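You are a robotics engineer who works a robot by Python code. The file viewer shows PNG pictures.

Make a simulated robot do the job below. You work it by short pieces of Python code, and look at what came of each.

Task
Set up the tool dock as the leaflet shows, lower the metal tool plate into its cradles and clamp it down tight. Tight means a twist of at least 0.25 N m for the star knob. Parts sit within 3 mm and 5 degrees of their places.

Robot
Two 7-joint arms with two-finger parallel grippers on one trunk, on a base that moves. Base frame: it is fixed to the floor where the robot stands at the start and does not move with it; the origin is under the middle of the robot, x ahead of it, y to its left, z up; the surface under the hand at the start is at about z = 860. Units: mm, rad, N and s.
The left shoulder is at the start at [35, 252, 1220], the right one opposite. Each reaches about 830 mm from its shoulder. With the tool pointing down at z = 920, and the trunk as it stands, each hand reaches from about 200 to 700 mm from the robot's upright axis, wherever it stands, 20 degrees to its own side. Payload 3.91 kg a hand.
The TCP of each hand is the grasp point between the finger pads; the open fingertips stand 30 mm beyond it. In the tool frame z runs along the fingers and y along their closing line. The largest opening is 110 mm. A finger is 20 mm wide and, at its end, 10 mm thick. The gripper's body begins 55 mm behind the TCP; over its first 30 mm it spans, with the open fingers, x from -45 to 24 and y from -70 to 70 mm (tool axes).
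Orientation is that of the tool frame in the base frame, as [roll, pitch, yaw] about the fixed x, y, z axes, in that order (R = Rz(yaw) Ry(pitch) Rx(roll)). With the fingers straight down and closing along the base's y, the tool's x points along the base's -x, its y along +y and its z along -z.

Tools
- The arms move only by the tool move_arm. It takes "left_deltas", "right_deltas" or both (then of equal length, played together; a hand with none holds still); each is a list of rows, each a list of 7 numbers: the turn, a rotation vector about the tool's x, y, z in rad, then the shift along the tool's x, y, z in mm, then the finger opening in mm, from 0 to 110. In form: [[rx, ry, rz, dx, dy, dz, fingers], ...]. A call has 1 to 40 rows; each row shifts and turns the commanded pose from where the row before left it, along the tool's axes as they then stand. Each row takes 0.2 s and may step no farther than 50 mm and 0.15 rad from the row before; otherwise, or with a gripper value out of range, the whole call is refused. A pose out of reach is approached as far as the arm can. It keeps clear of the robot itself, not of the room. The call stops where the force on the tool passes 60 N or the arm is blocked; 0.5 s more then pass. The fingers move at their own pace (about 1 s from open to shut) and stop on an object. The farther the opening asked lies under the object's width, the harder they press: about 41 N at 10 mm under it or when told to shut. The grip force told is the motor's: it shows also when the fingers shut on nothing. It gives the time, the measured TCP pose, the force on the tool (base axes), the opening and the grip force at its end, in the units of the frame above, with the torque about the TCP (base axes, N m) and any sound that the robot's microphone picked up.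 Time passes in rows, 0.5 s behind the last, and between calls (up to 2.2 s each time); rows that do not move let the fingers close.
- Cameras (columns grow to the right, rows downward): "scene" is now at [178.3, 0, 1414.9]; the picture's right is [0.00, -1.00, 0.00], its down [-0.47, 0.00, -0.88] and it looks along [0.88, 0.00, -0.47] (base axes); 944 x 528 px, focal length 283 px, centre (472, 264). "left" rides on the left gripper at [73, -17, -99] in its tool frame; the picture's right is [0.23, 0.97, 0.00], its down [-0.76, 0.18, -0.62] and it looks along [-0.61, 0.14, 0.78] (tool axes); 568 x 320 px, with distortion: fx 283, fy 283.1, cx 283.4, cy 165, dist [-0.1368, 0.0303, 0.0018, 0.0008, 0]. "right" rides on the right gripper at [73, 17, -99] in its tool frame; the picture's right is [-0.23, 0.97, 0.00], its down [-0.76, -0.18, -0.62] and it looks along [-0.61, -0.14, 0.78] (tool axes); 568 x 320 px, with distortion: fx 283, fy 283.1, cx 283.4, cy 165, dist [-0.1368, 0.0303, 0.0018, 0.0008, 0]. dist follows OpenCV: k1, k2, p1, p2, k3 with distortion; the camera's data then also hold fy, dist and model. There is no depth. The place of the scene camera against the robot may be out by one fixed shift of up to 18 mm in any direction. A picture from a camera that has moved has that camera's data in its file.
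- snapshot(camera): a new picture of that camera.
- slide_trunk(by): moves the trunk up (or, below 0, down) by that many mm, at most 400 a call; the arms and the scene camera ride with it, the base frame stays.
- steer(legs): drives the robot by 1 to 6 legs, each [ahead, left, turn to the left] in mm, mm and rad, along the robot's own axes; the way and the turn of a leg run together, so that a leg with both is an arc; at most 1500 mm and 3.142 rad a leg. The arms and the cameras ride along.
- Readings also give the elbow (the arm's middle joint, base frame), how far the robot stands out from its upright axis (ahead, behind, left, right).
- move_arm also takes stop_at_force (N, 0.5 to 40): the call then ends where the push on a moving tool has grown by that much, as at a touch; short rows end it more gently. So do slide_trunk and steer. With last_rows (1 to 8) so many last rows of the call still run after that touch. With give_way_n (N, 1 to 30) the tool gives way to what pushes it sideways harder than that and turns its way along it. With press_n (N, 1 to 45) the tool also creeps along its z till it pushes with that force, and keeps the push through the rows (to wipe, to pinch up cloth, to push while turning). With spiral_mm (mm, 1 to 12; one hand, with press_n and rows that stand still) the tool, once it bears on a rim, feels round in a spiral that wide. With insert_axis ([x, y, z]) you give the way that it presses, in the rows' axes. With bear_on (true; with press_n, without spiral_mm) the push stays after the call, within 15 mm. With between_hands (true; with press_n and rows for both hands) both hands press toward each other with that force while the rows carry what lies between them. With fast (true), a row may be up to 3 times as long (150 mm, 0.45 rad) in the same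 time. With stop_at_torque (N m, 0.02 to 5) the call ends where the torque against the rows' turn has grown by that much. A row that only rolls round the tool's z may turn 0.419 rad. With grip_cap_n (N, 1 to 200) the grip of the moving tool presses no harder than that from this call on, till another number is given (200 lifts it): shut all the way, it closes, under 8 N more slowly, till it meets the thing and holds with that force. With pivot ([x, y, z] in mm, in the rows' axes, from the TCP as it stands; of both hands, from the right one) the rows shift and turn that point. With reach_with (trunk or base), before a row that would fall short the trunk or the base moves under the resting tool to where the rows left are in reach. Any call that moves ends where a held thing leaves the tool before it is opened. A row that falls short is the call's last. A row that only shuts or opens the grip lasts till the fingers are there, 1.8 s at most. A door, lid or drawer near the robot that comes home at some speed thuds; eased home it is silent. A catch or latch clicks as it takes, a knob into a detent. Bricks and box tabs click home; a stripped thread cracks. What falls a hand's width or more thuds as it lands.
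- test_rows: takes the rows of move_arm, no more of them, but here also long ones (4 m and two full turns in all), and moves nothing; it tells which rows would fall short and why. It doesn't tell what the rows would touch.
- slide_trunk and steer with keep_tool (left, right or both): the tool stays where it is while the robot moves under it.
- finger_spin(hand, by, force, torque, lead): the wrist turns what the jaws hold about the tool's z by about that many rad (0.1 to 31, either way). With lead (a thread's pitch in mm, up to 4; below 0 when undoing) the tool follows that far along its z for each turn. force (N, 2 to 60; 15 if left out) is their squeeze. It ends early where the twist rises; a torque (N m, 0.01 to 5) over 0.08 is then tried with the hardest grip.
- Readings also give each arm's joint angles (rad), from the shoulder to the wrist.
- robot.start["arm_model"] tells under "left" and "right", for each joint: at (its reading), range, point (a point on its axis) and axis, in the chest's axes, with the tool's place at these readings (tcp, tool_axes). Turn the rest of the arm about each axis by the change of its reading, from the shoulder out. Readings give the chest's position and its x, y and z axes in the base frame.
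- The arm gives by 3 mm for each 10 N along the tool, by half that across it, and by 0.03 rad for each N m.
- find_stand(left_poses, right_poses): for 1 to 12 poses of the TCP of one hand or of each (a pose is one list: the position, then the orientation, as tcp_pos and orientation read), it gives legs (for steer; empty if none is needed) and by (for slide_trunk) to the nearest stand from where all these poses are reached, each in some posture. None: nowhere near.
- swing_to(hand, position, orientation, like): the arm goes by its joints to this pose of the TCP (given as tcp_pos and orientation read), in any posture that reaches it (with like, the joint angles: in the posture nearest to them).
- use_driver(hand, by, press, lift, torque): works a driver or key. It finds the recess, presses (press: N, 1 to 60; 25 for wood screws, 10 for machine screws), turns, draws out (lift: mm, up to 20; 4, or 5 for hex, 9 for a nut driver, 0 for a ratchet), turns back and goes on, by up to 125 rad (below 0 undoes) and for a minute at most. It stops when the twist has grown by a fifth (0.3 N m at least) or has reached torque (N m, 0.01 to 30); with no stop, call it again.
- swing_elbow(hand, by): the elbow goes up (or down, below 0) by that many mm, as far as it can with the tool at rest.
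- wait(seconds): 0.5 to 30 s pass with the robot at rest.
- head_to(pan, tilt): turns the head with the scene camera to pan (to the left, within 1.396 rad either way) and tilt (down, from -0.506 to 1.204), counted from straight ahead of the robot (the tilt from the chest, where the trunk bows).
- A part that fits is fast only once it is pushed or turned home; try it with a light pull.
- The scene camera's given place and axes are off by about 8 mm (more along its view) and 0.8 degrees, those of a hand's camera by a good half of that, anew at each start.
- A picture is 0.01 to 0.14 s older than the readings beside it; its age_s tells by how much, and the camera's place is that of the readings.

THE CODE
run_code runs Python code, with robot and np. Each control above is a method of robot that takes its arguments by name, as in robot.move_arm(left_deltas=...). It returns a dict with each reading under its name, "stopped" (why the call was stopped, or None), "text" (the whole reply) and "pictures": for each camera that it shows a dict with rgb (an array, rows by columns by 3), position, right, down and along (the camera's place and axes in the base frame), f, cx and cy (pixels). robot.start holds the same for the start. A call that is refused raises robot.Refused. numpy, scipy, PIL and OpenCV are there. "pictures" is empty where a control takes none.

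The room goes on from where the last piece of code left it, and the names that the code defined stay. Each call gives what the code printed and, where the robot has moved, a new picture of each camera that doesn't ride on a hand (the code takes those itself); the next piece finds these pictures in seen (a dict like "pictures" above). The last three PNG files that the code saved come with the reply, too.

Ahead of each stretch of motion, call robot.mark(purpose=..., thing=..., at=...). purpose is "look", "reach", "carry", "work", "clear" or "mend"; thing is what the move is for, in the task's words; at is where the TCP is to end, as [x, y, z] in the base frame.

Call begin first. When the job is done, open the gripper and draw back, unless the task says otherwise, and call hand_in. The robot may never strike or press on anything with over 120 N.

Request:
begin()

```text
The code runs in /workdir/runs/start0.
time_s: 0.0
left_tcp_pos: [307.4, 196.6, 1414.1]
left_orientation: [-3.141, 0.0, 3.141]
left_ft_force: [0.5, -0.2, 0.5]
left_torque: [0.02, 0.01, -0.04]
left_finger_gap: 110.1
left_gripper_force: 0.1
left_joint angles: [2.855, 0.677, -1.634, 1.667, -0.686, 2.011, -1.967]
left_elbow: [188.0, 436.4, 1453.6]
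right_tcp_pos: [285.0, -87.2, 1367.4]
right_orientation: [3.14, 0.002, -3.141]
right_ft_force: [-0.3, 0.8, 0.4]
right_torque: [-0.01, -0.01, 0.02]
right_finger_gap: 109.6
right_gripper_force: 0.1
right_joint angles: [2.454, 0.405, -1.148, 1.773, -0.824, 2.011, -1.473]
right_elbow: [289.3, -361.5, 1408.7]
trunk travel left (down, up): [-474.0, 40.0]
robot x, y, heading: [1.6, 3.9, -0.002]
stands out: [365.0, 280.0, 506.0, 429.0]
chest position: [14.8, -0.5, 1224.6]
chest axes: [[0.9592, 0.0, -0.2827], [0.0, 1.0, 0.0], [0.2827, 0.0, 0.9592]]
head pan, tilt: [0.0, 0.49]
at 0 s; pictures: scene
```

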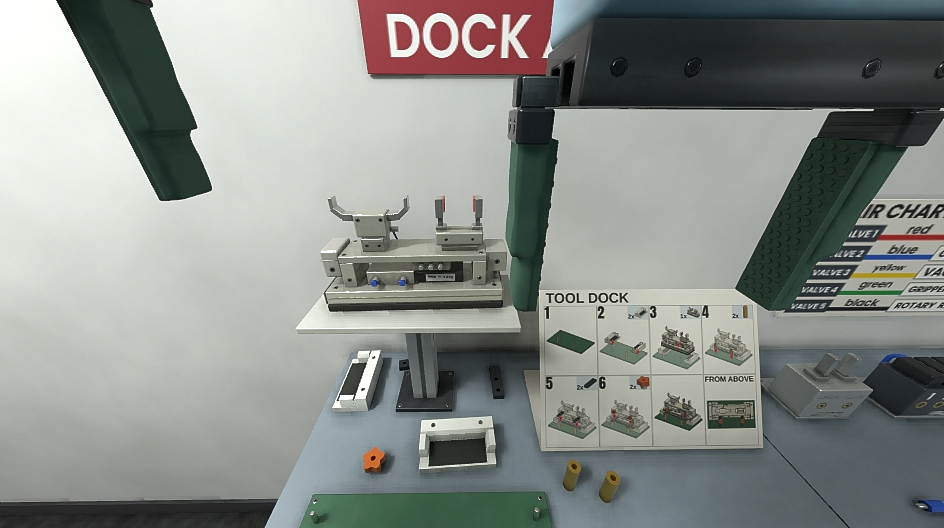

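```python
from PIL import Image
import cv2, json
print(robot.start.keys())
p=robot.start['pictures']['scene']
print({k:v for k,v in p.items() if k!='rgb'})
def save(p,name,box=None,s=1):
    im=Image.fromarray(np.asarray(p['rgb'] if isinstance(p,dict) else p).astype(np.uint8))
    if box: im=im.crop(box)
    if s!=1: im=im.resize((int(im.width*s),int(im.height*s)),Image.LANCZOS)
    im.save(name)
save(p,'a.png',(525,280,775,460),6)
l=robot.snapshot(camera='left'); r=robot.snapshot(camera='right')
print(l.keys())
save(l['pictures']['left'],'l.png',None,2)
save(r['pictures']['right'],'r.png',None,2)
print({k:v for k,v in l['pictures']['left'].items() if k!='rgb'})
print(robot.start['arm_model'])
```

```text
dict_keys(['stopped', 'text', 'time_s', 'left_tcp_pos', 'left_orientation', 'left_ft_force', 'left_torque', 'left_finger_gap', 'left_gripper_force', 'left_joint angles', 'left_elbow', 'right_tcp_pos', 'right_orientation', 'right_ft_force', 'right_torque', 'right_finger_gap', 'right_gripper_force', 'right_joint angles', 'right_elbow', 'trunk travel left (down, up)', 'robot x, y, heading', 'stands out', 'chest position', 'chest axes', 'head pan, tilt', 'pictures', 'arm_model'])
{'position': array([ 178.3,    0. , 1414.9]), 'right': array([ 0., -1.,  0.]), 'down': array([-0.4717,  0.    , -0.8817]), 'along': array([ 0.8817,  0.    , -0.4717]), 'f': 283.1, 'cx': 472.0, 'cy': 264.0, 'age_s': 0.045}
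dict_keys(['stopped', 'text', 'taken', 'pictures'])
{'position': array([ 235. ,  179.4, 1513.5]), 'right': array([-0.2263,  0.974 , -0.0018]), 'down': array([0.7619, 0.1782, 0.6227]), 'along': array([ 0.6069,  0.1396, -0.7825]), 'f': 283.0, 'cx': 283.4, 'cy': 165.0, 'fy': 283.1, 'dist': array([-0.1368,  0.0303,  0.0018,  0.0008,  0.    ]), 'model': 'radial', 'age_s': 0.035}
{'left': {'at': [2.85571, 0.67649, -1.63433, 1.66661, -0.68644, 2.00992, -1.96751], 'range': [[-1.15192, 2.96706], [-0.40143, 2.56563], [-2.56563, 2.56563], [0.03491, 2.51327], [-2.86234, 2.86234], [-2.00713, 2.00713], [-3.00197, 3.00197]], 'point': [[20.0, 182.0, 0.0], [20.0, 252.0, 0.0], [42.0, 314.5, 74.7], [100.3, 437.0, 266.4], [128.6, 371.4, 340.3], [173.5, 197.1, 446.3], [189.1, 197.0, 393.5]], 'axis': [[0.0, -1.0, 0.0], [-0.9594, 0.0, 0.2819], [-0.2199, -0.626, -0.7482], [0.9463, 0.0495, -0.3195], [-0.2149, 0.8346, -0.5073], [0.8851, 0.386, 0.2601], [-0.2824, 0.001, 0.9593]], 'slides': [False, False, False, False, False, False, False], 'tcp': [227.2, 196.9, 264.0], 'tool_axes': [[-0.9593, 0.0004, -0.2824], [0.0006, 1.0, -0.0008], [0.2824, -0.001, -0.9593]]}, 'right': {'at': [2.45428, 0.40579, -1.1479, 1.77395, -0.82449, 2.00992, -1.47376], 'range': [[-1.15192, 2.96706], [-0.40143, 2.56563], [-2.56563, 2.56563], [0.03491, 2.51327], [-2.86234, 2.86234], [-2.00713, 2.00713], [-3.00197, 3.00197]], 'point': [[20.0, -182.0, 0.0], [20.0, -252.0, 0.0], [78.2, -291.4, 70.9], [211.4, -358.2, 252.5], [207.9, -276.2, 314.4], [165.1, -88.2, 394.7], [180.7, -88.1, 341.9]], 'axis': [[0.0, -1.0, 0.0], [0.7729, 0.0, -0.6345], [0.583, -0.3947, 0.7102], [-0.8076, -0.3771, 0.4535], [-0.2046, 0.9003, 0.3843], [-0.9544, -0.0963, -0.2825], [0.2837, 0.0015, -0.9589]], 'slides': [False, False, False, False, False, False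, False], 'tcp': [219.0, -87.9, 212.5], 'tool_axes': [[-0.9589, 0.0007, -0.2837], [0.0002, 1.0, 0.0016], [0.2837, 0.0015, -0.9589]]}}
at 0 s; pictures: a.png, l.png, r.png
```

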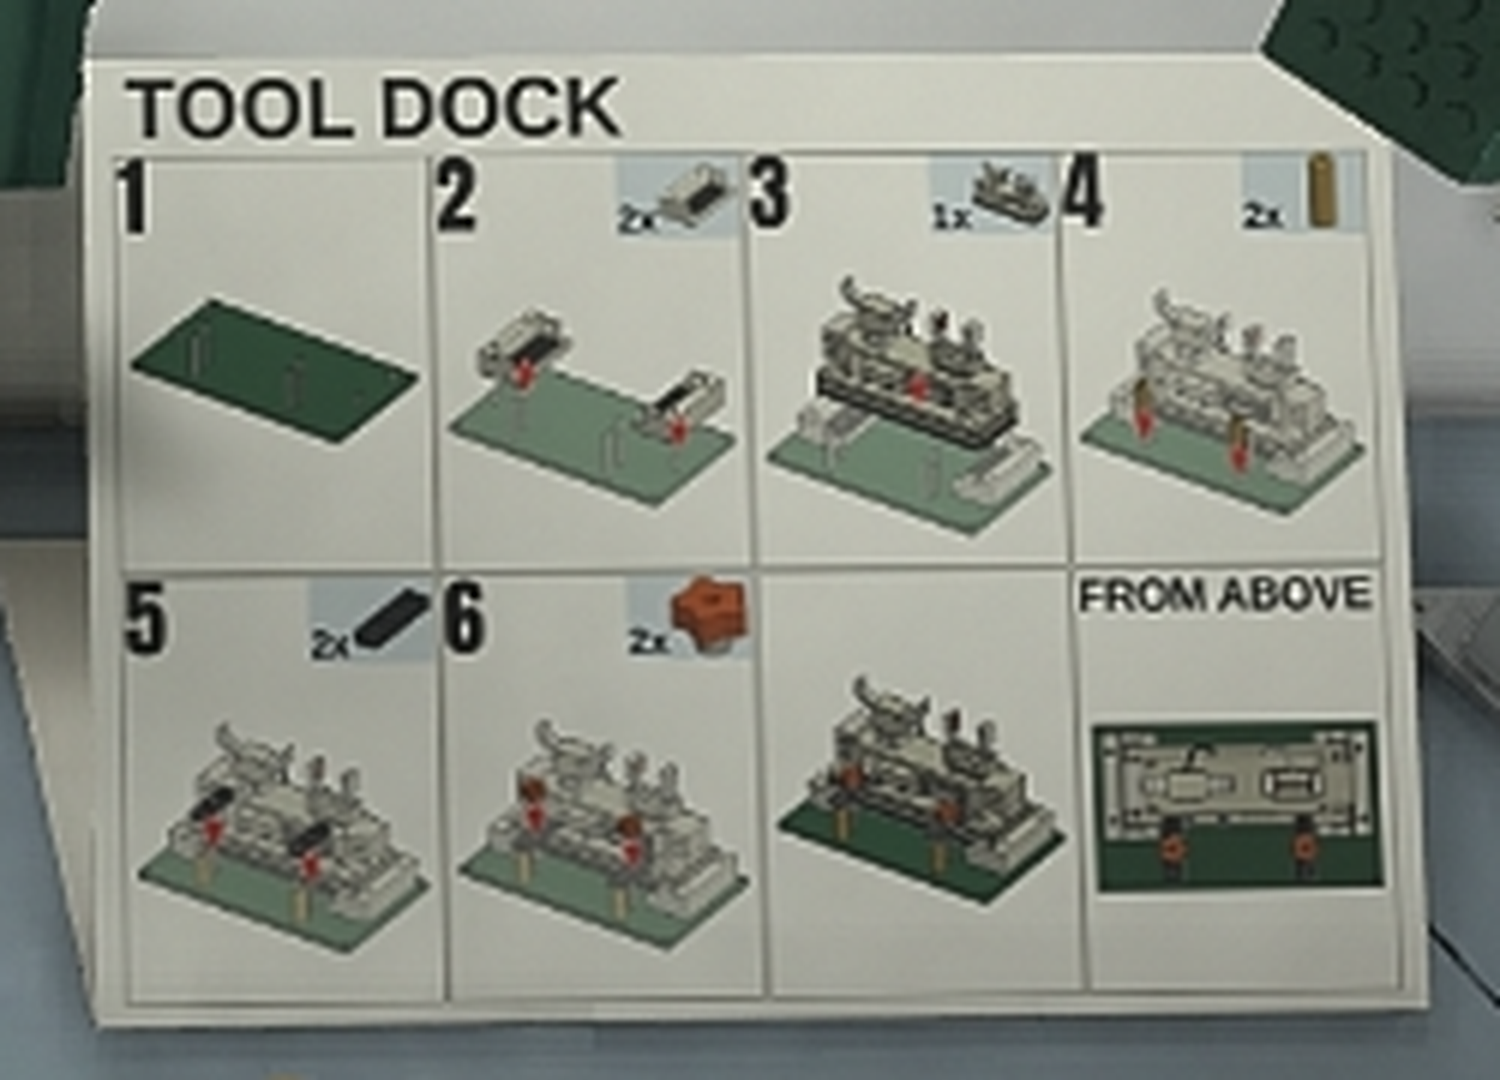

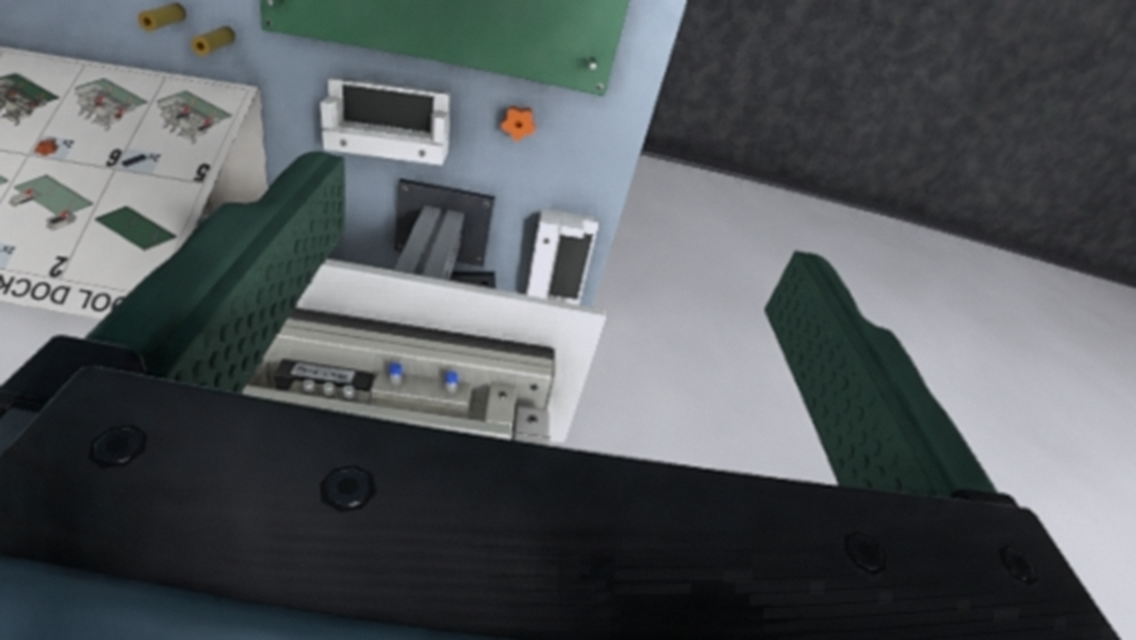

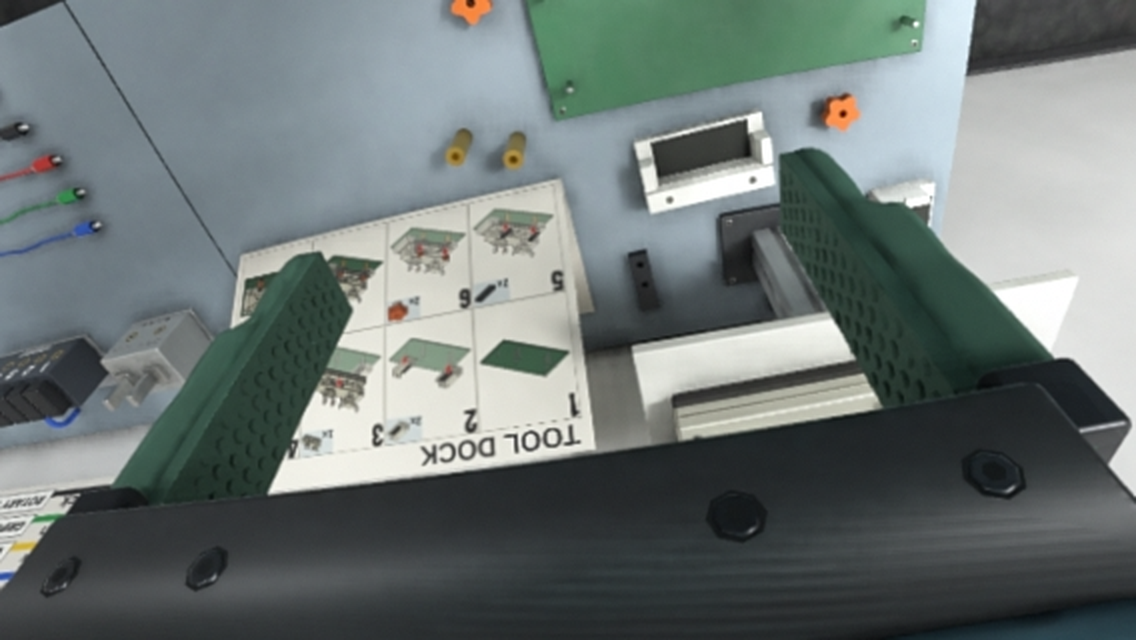

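```python
S0=robot.start['pictures']['scene']; L0=l['pictures']['left']; R0=r['pictures']['right']
robot.mark(purpose='look',thing='base plate and parts',at=[307,197,1414])
o=robot.head_to(pan=0.15,tilt=1.0)
print(o['text'])
S1=robot.snapshot(camera='scene')['pictures']['scene']
print({k:v for k,v in S1.items() if k!='rgb'})
save(S1,'a.png',(250,50,750,450),3)
```

```text
time_s: 1.0
left_tcp_pos: [307.4, 196.5, 1414.1]
left_orientation: [-3.141, 0.0, 3.141]
left_ft_force: [-0.3, 0.1, 0.1]
left_torque: [-0.01, -0.04, 0.0]
left_finger_gap: 110.1
left_gripper_force: 0.0
left_joint angles: [2.855, 0.675, -1.634, 1.667, -0.686, 2.011, -1.967]
left_elbow: [188.0, 436.4, 1453.6]
right_tcp_pos: [285.0, -87.2, 1367.4]
right_orientation: [3.14, 0.002, -3.141]
right_ft_force: [-0.8, -0.1, -0.1]
right_torque: [-0.02, -0.02, -0.02]
right_finger_gap: 109.6
right_gripper_force: 0.0
right_joint angles: [2.454, 0.407, -1.148, 1.773, -0.824, 2.011, -1.473]
right_elbow: [289.3, -361.5, 1408.7]
trunk travel left (down, up): [-474.0, 40.0]
robot x, y, heading: [1.6, 3.9, -0.002]
stands out: [365.0, 280.0, 506.0, 429.0]
chest position: [14.8, -0.5, 1224.6]
chest axes: [[0.9592, 0.0, -0.2827], [0.0, 1.0, 0.0], [0.2827, 0.0, 0.9592]]
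head pan, tilt: [0.007, 0.52]
cut short: leg 1
{'position': array([1.7730e+02, 8.0000e-01, 1.4115e+03]), 'right': array([ 0.0077, -1.    ,  0.    ]), 'down': array([-0.4974, -0.0038, -0.8675]), 'along': array([ 0.8675,  0.0067, -0.4974]), 'f': 283.1, 'cx': 472.0, 'cy': 264.0, 'age_s': 0.028}
at 1 s; pictures: scene, a.png
```

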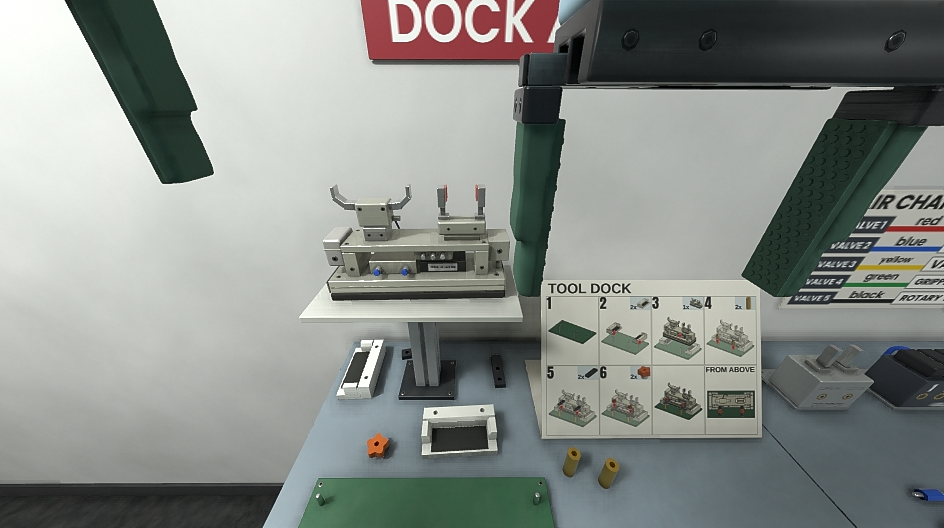

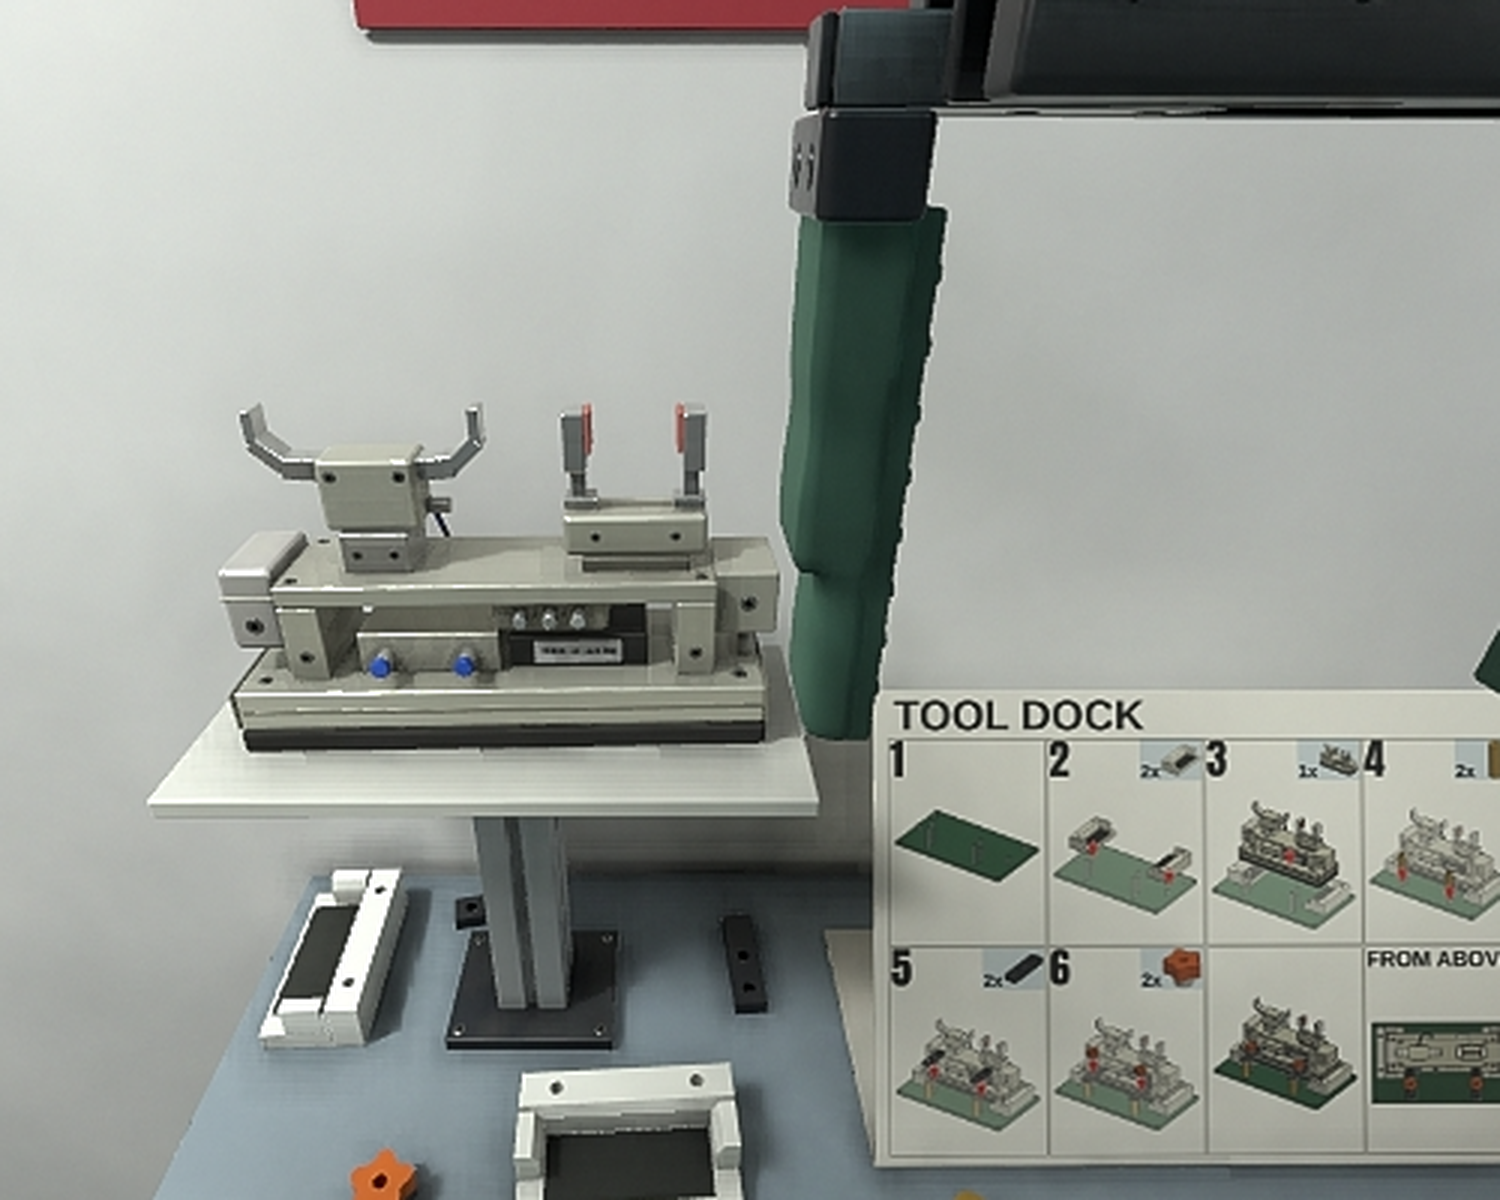

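```python
from scipy.spatial.transform import Rotation as Rot
from scipy.optimize import least_squares
def ray(p,u,v):
    if 'dist' in p:
        K=np.array([[p['f'],0,p['cx']],[0,p['fy'],p['cy']],[0,0,1.]])
        x,y=cv2.undistortPointsIter(np.array([[[u,v]]],float),K,np.array(p['dist'],float),None,None,(3,100,1e-9))[0,0]
    else:
        x=(u-p['cx'])/p['f']; y=(v-p['cy'])/p['f']
    d=np.array(p['along'])+x*np.array(p['right'])+y*np.array(p['down'])
    return np.array(p['position'],float),d/np.linalg.norm(d)
def onz(p,u,v,z):
    o,d=ray(p,u,v); return o+d*(z-o[2])/d[2]
def proj(p,P):
    P=np.atleast_2d(np.array(P,float))-np.array(p['position'])
    M=np.array([p['right'],p['down'],p['along']])
    c=P@np.linalg.inv(M)
    x=c[:,0]/c[:,2]; y=c[:,1]/c[:,2]
    if 'dist' in p:
        k1,k2,p1,p2,k3=p['dist']; r2=x*x+y*y; rad=1+k1*r2+k2*r2*r2+k3*r2**3
        x,y=x*rad+2*p1*x*y+p2*(r2+2*x*x), y*rad+p1*(r2+2*y*y)+2*p2*x*y
        return np.stack([p['cx']+p['f']*x,p['cy']+p['fy']*y],1)
    return np.stack([p['cx']+p['f']*x,p['cy']+p['f']*y],1)
def tri(*obs):
    A=np.zeros((3,3));b=np.zeros(3);rs=[]
    for p,u,v in obs:
        o,d=ray(p,u,v);M=np.eye(3)-np.outer(d,d);A+=M;b+=M@o;rs.append((o,M))
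    X=np.linalg.solve(A,b)
    return X.round(1),[round(float(np.linalg.norm(M@(X-o))),1) for o,M in rs]
np.set_printoptions(suppress=True,precision=2,linewidth=160)
print('knob',tri((S0,374,458),(L0,518/2,124/2),(R0,843/2,113/2)))
print('plate corner L',tri((S0,313,494),(L0,604/2,94/2),(R0,921/2,50/2)))
print('plate corner R',tri((S0,546,492),(L0,262/2,30/2),(R0,557/2,120/2)))
print('shelf FL',tri((S0,296,329),(L0,605/2,316/2),(R0,1077/2,275/2)))
print('shelf FR',tri((S0,521,328),(R0,633/2,347/2)))
print('spacer1',tri((S0,573.5,465),(L0,200/2,45/2),(R0,513/2,158/2)))
print('spacer2',tri((S0,612,476),(L0,147/2,21/2),(R0,456/2,156/2)))
print('cr1 holeL',tri((S0,433,427),(L0,422/2,153/2),(R0,753/2,180/2)))
print('cr1 holeR',tri((S0,480,424.5),(L0,343/2,143/2),(R0,670/2,199/2)))
print('blue1',tri((S0,374,284),(L0,451/2,377/2)))
print('blue2',tri((S0,402.5,283),(L0,395/2,369/2)))
print('knob2',onz(R0,471/2,3/2,885))
for n,u,v in [('strapA near',498,398),('strapA far',494,366),('strapB',404,364),('foot FL',396,410),('foot FR',453,410),('foot BR',454,371),('foot BL',404,371),('cr2 near L',332,410),('cr2 near R',367,410),('table far L',350,351),('leaf FL',541,451),('leaf FR',762,448),('leaf back',524,370)]:
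    print(n,onz(S0,u,v,862))
save(S0,'a.png',(280,180,560,528),4)
save(L0,'l.png',(100,0,360,240),5)
```

```text
knob (array([447.9, 170.4, 890.6]), [3.0, 2.1, 0.9])
plate corner L (array([398.7, 255.3, 880.3]), [4.6, 4.0, 0.9])
plate corner R (array([ 402.8, -121.2,  874.3]), [5.1, 0.8, 5.0])
shelf FL (array([ 520.5,  278.3, 1118.5]), [3.7, 1.9, 3.9])
shelf FR (array([ 532.1,  -83.2, 1104.1]), [4.9, 4.9])
spacer1 (array([ 416.3, -165.8,  922.8]), [8.6, 1.3, 8.1])
spacer2 (array([ 400.3, -220.3,  923.6]), [9.3, 1.2, 8.6])
cr1 holeL (array([499.8,  71.3, 898.8]), [1.3, 0.6, 1.2])
cr1 holeR (array([505.1, -18.8, 897.8]), [3.7, 1.2, 2.8])
blue1 (array([ 570.3,  158.6, 1169.9]), [1.8, 1.8])
blue2 (array([ 570.6,  112.1, 1171.6]), [1.7, 1.7])
knob2 [ 265.71 -174.11  885.  ]
strapA near [587.78 -57.12 862.  ]
strapA far [676.83 -54.43 862.  ]
strapB [683.15 169.58 862.  ]
foot FL [559.33 160.22 862.  ]
foot FR [559.33  40.06 862.  ]
foot BR [661.46  43.67 862.  ]
foot BL [661.46 164.99 862.  ]
cr2 near L [559.33 295.14 862.  ]
cr2 near R [559.33 221.36 862.  ]
table far L [726.8  320.83 862.  ]
leaf FL [ 477.34 -127.84  862.  ]
leaf FR [ 482.66 -542.11  862.  ]
leaf back [ 664.49 -126.66  862.  ]
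at 1 s; pictures: a.png, l.png
```

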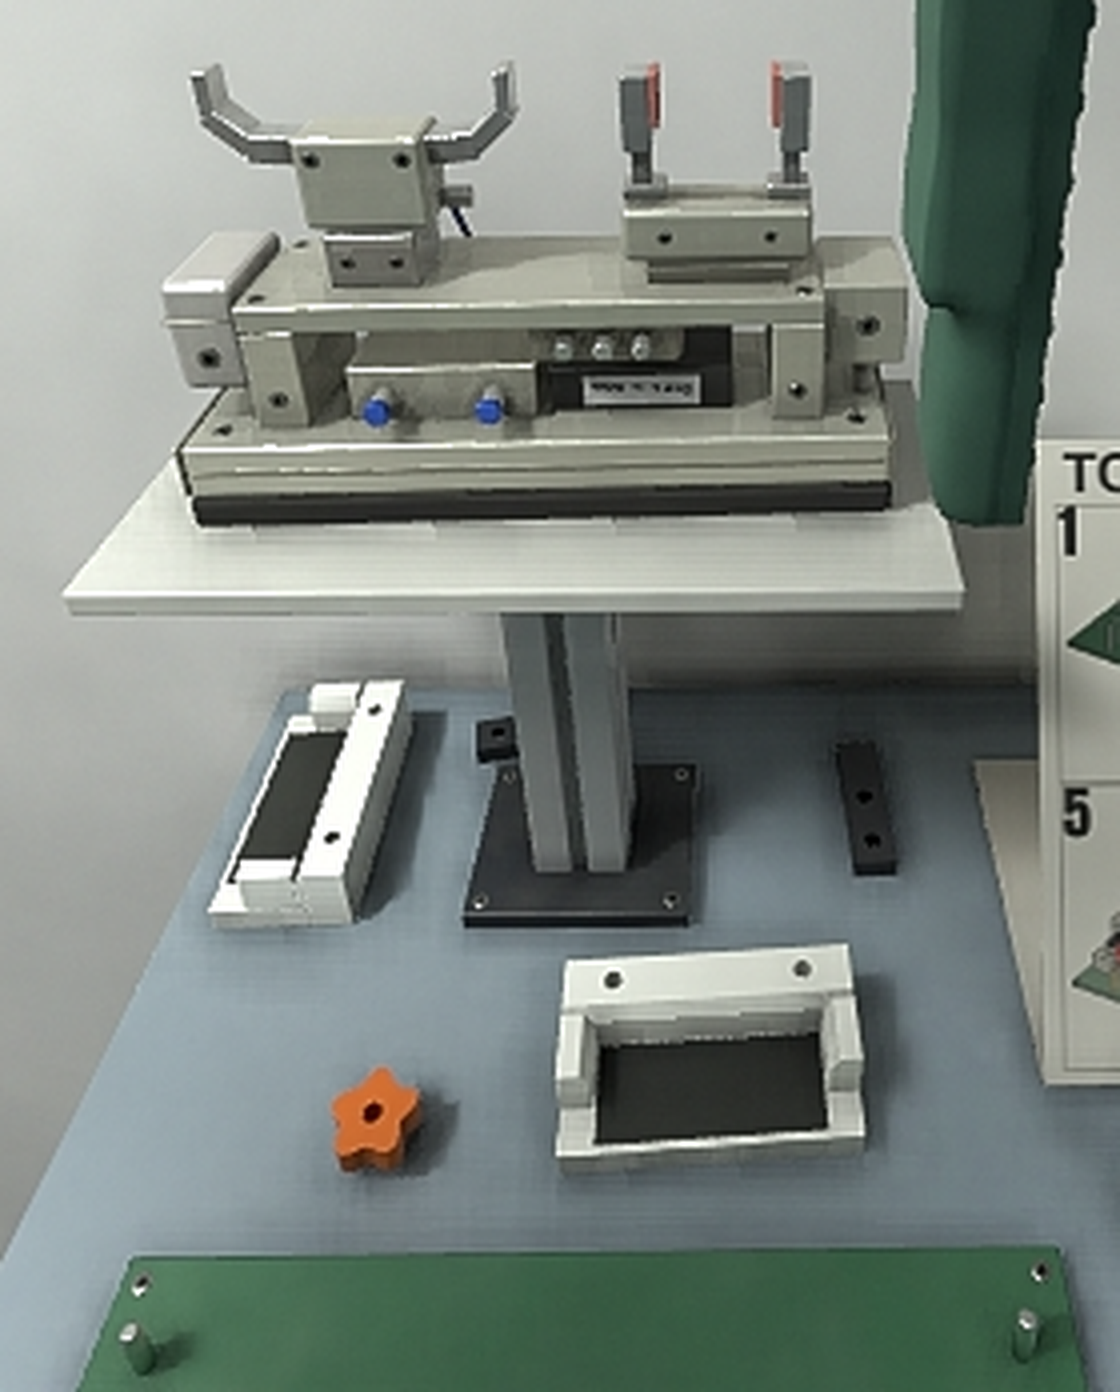

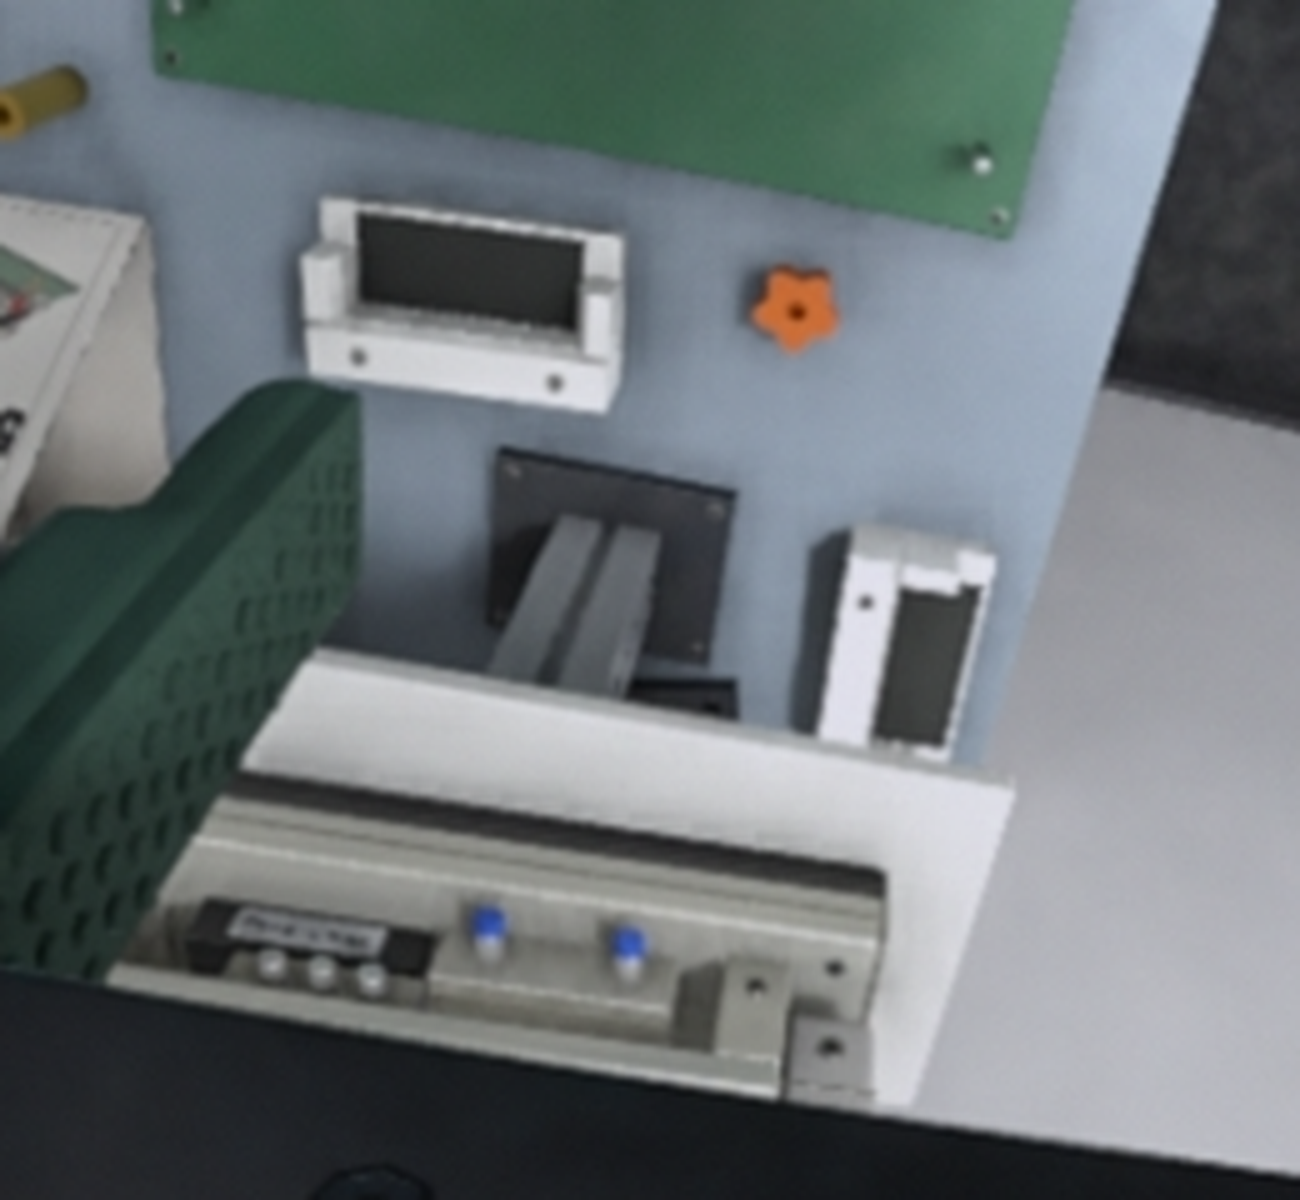

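```python
from scipy.spatial.transform import Slerp
Rdown=np.array([[-1,0,0],[0,1,0],[0,0,-1.]])
def ori(yaw=0,pitch=0,spin=0):
    return (Rot.from_euler('z',yaw,degrees=True)*Rot.from_euler('y',-pitch,degrees=True)).as_matrix()@Rdown@Rot.from_euler('z',spin,degrees=True).as_matrix()
ST={'o':o}
def upd(o): ST['o']=o; return o
def pose(h,o=None):
    o=o or ST['o']
    return np.array(o[h+'_tcp_pos'],float),Rot.from_euler('xyz',o[h+'_orientation']).as_matrix()
GAP={'left':110.,'right':110.}
def samples(h,wps,v=38,w=0.12,n=None,smooth=2.0,start=None):
    p0,R0_=start if start is not None else pose(h)
    P=[p0];Rs=[R0_];G=[GAP[h]]
    for wp in wps:
        P.append(np.array(wp[0],float) if wp[0] is not None else P[-1]);Rs.append(wp[1] if wp[1] is not None else Rs[-1]);G.append(wp[2] if len(wp)>2 and wp[2] is not None else G[-1])
    t=[0]
    for i in range(1,len(P)):
        vv=wps[i-1][3] if len(wps[i-1])>3 else v
        a=Rot.from_matrix(Rs[i-1].T@Rs[i]).magnitude()
        t.append(t[-1]+max(np.linalg.norm(P[i]-P[i-1])/vv,a/w,0.05))
    t=np.array(t);T=t[-1]
    sl=Slerp(t,Rot.from_matrix(np.array(Rs)))
    N=n or int(np.ceil(T+smooth))
    out=[]
    for k in range(1,N+1):
        tt=np.clip((T+smooth)*k/N-smooth*np.linspace(0,1,15),0,T)
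        p=np.array([np.interp(tt,t,np.array(P)[:,j]).mean() for j in range(3)])
        out.append((p,sl(tt).mean().as_matrix(),float(np.interp(tt,t,G).mean())))
    return (p0,R0_),out
def torows(s0,out):
    p,R=s0;rows=[]
    for q,Q,g in out:
        rows.append([float(x) for x in list(Rot.from_matrix(R.T@Q).as_rotvec())+list(R.T@(q-p))+[min(110,max(0,g))]]);p,R=q,Q
    return rows
def plan(left=None,right=None,**kw):
    d={h:w for h,w in (('left',left),('right',right)) if w}
    n=max(len(samples(h,w,**kw)[1]) for h,w in d.items())
    return {h+'_deltas':torows(*samples(h,w,n=n,**kw)) for h,w in d.items()}
def brief(o,hs=('left','right')):
    print('t',o['time_s'],'stopped:',o['stopped'])
    for h in hs:
        print(h,o[h+'_tcp_pos'],o[h+'_orientation'],'F',o[h+'_ft_force'],'T',o[h+'_torque'],'gap',o[h+'_finger_gap'],'gf',o[h+'_gripper_force'],'\n   q',o[h+'_joint angles'],'elbow',o[h+'_elbow'])
    known=('time_s','left_','right_','trunk travel','robot x','stands out','chest ','head pan')
    for ln in o['text'].split('\n'):
        if not ln.startswith(known): print('  >',ln)
def run(rows,quiet=False,**kw):
    o=upd(robot.move_arm(**rows,**kw))
    for k,r in rows.items(): GAP[k.split('_')[0]]=r[-1][6]
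    if not quiet: brief(o,[k.split('_')[0] for k in rows])
    return o
def test(rows):
    t=robot.test_rows(**rows); print(len(list(rows.values())[0]),'rows:',t['text']); return t
PICS={}
def snap(cam,name):
    p=robot.snapshot(camera=cam)['pictures'][cam]
    p=dict(p);p['cam']=cam;p['o']={k:v for k,v in ST['o'].items() if k!='pictures'}
    PICS[name]=p;return p
st0={k:v for k,v in robot.start.items() if k not in('pictures',)}
for n,p,c in (('S0',S0,'scene'),('L0',L0,'left'),('R0',R0,'right')):
    p=dict(p);p['cam']=c;p['o']=st0;PICS[n]=p
rows=plan(right=[((330,-270,1270),ori(0,5)),((440,-440,1020),ori(0,15))])
test(rows)
CAM={'left':([73,-17,-99],[.23,.97,0],[-.76,.18,-.62],[-.61,.14,.78]),'right':([73,17,-99],[-.23,.97,0],[-.76,-.18,-.62],[-.61,-.14,.78])}
def vcam(h,p,R):
    c=CAM[h];return dict(position=np.array(p)+R@c[0],right=R@c[1],down=R@c[2],along=R@c[3],f=283,fy=283.1,cx=283.4,cy=165,dist=L0['dist'])
def onplane(p,u,v,P0,n):
    o,d=ray(p,u,v);return o+d*((np.array(P0)-o)@n)/(d@n)
nl=np.array([-0.855,0,0.52])
pts=[onplane(S0,u,v,(478,-300,862),nl) for u,v in [(707,400),(755,400),(708,429),(756,428),(680,410),(643,381),(590,383)]]
print(np.array(pts))
for pp,R in [((440,-440,1020),ori(0,15)),((455,-460,990),ori(0,12)),((450,-440,990),ori(-10,12))]:
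    print(proj(vcam('right',pp,R),pts).round())
```

```text
17 rows: every row is in reach
[[ 525.6  -440.08  940.27]
 [ 525.6  -529.97  940.27]
 [ 498.22 -439.53  895.25]
 [ 499.16 -529.03  896.8 ]
 [ 516.13 -388.78  924.69]
 [ 543.71 -321.39  970.04]
 [ 541.79 -221.69  966.89]]
[[299. 143.]
 [201. 163.]
 [289.  85.]
 [195. 108.]
 [356. 111.]
 [450. 158.]
 [564. 133.]]
[[328. 162.]
 [213. 183.]
 [315.  95.]
 [207. 121.]
 [392. 125.]
 [501. 180.]
 [637. 151.]]
[[319. 167.]
 [216. 197.]
 [301. 102.]
 [205. 140.]
 [380. 123.]
 [503. 167.]
 [675. 115.]]
at 1 s; pictures: scene
```

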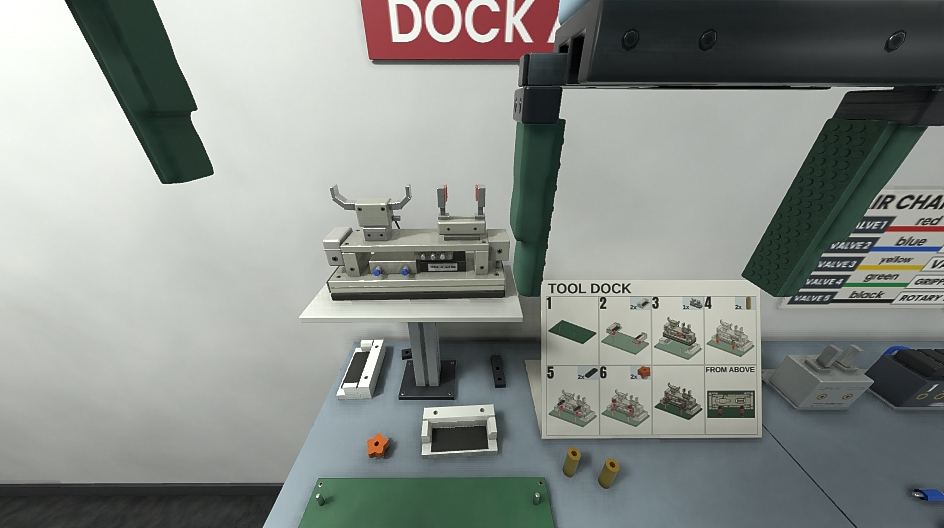

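```python
robot.mark(purpose='look',thing='leaflet',at=[455,-460,990])
o=run(plan(right=[((335,-270,1260),ori(0,5)),((455,-460,990),ori(0,12))]))
R1=snap('right','R1'); save(R1,'r.png',(140,40,440,240),5)
robot.mark(purpose='look',thing='base plate and parts',at=[455,-460,990])
o=upd(robot.head_to(pan=0.15,tilt=1.0)); print(o['text'])
S2=snap('scene','S2')
print({k:v for k,v in S2.items() if k not in('rgb','o')})
save(S2,'a.png',(280,80,680,440),4)
```

```text
t 4.8 stopped: None
right [454.8, -463.5, 990.6] [-3.141, 0.206, -3.141] F [0.0, -0.2, -1.5] T [0.0, 0.02, 0.02] gap 109.6 gf 0.0 
   q [1.819, 1.365, -1.674, 1.824, -1.707, 1.26, -2.66] elbow [127.8, -573.0, 1215.4]
  > right joints allow a turn about the tool's z of: [5.585, -0.349]
time_s: 5.8
left_tcp_pos: [307.4, 196.6, 1414.1]
left_orientation: [-3.141, 0.0, 3.141]
left_ft_force: [-0.4, -0.5, 0.5]
left_torque: [-0.03, 0.02, 0.0]
left_finger_gap: 110.1
left_gripper_force: 0.1
left_joint angles: [2.847, 0.679, -1.639, 1.672, -0.689, 2.004, -1.969]
left_elbow: [187.3, 437.3, 1453.6]
right_tcp_pos: [454.6, -463.5, 991.1]
right_orientation: [-3.14, 0.208, 3.14]
right_ft_force: [0.4, 0.0, 0.2]
right_torque: [-0.01, 0.03, 0.04]
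right_finger_gap: 109.6
right_gripper_force: 0.0
right_joint angles: [1.819, 1.367, -1.672, 1.826, -1.709, 1.26, -2.656]
right_elbow: [127.8, -573.0, 1215.4]
trunk travel left (down, up): [-474.0, 40.0]
robot x, y, heading: [1.6, 3.9, -0.002]
stands out: [487.0, 280.0, 506.0, 637.0]
chest position: [14.4, 0.3, 1227.4]
chest axes: [[0.9612, 0.0, -0.2759], [0.0, 1.0, 0.0], [0.2759, 0.0, 0.9612]]
head pan, tilt: [0.037, 0.611]
cut short: leg 1
{'position': array([ 171.2,    4. , 1403.8]), 'right': array([ 0.04, -1.  ,  0.  ]), 'down': array([-0.57, -0.02, -0.82]), 'along': array([ 0.82,  0.03, -0.57]), 'f': 283.1, 'cx': 472.0, 'cy': 264.0, 'age_s': 0.046, 'cam': 'scene'}
at 6 s; pictures: scene, r.png, a.png
```

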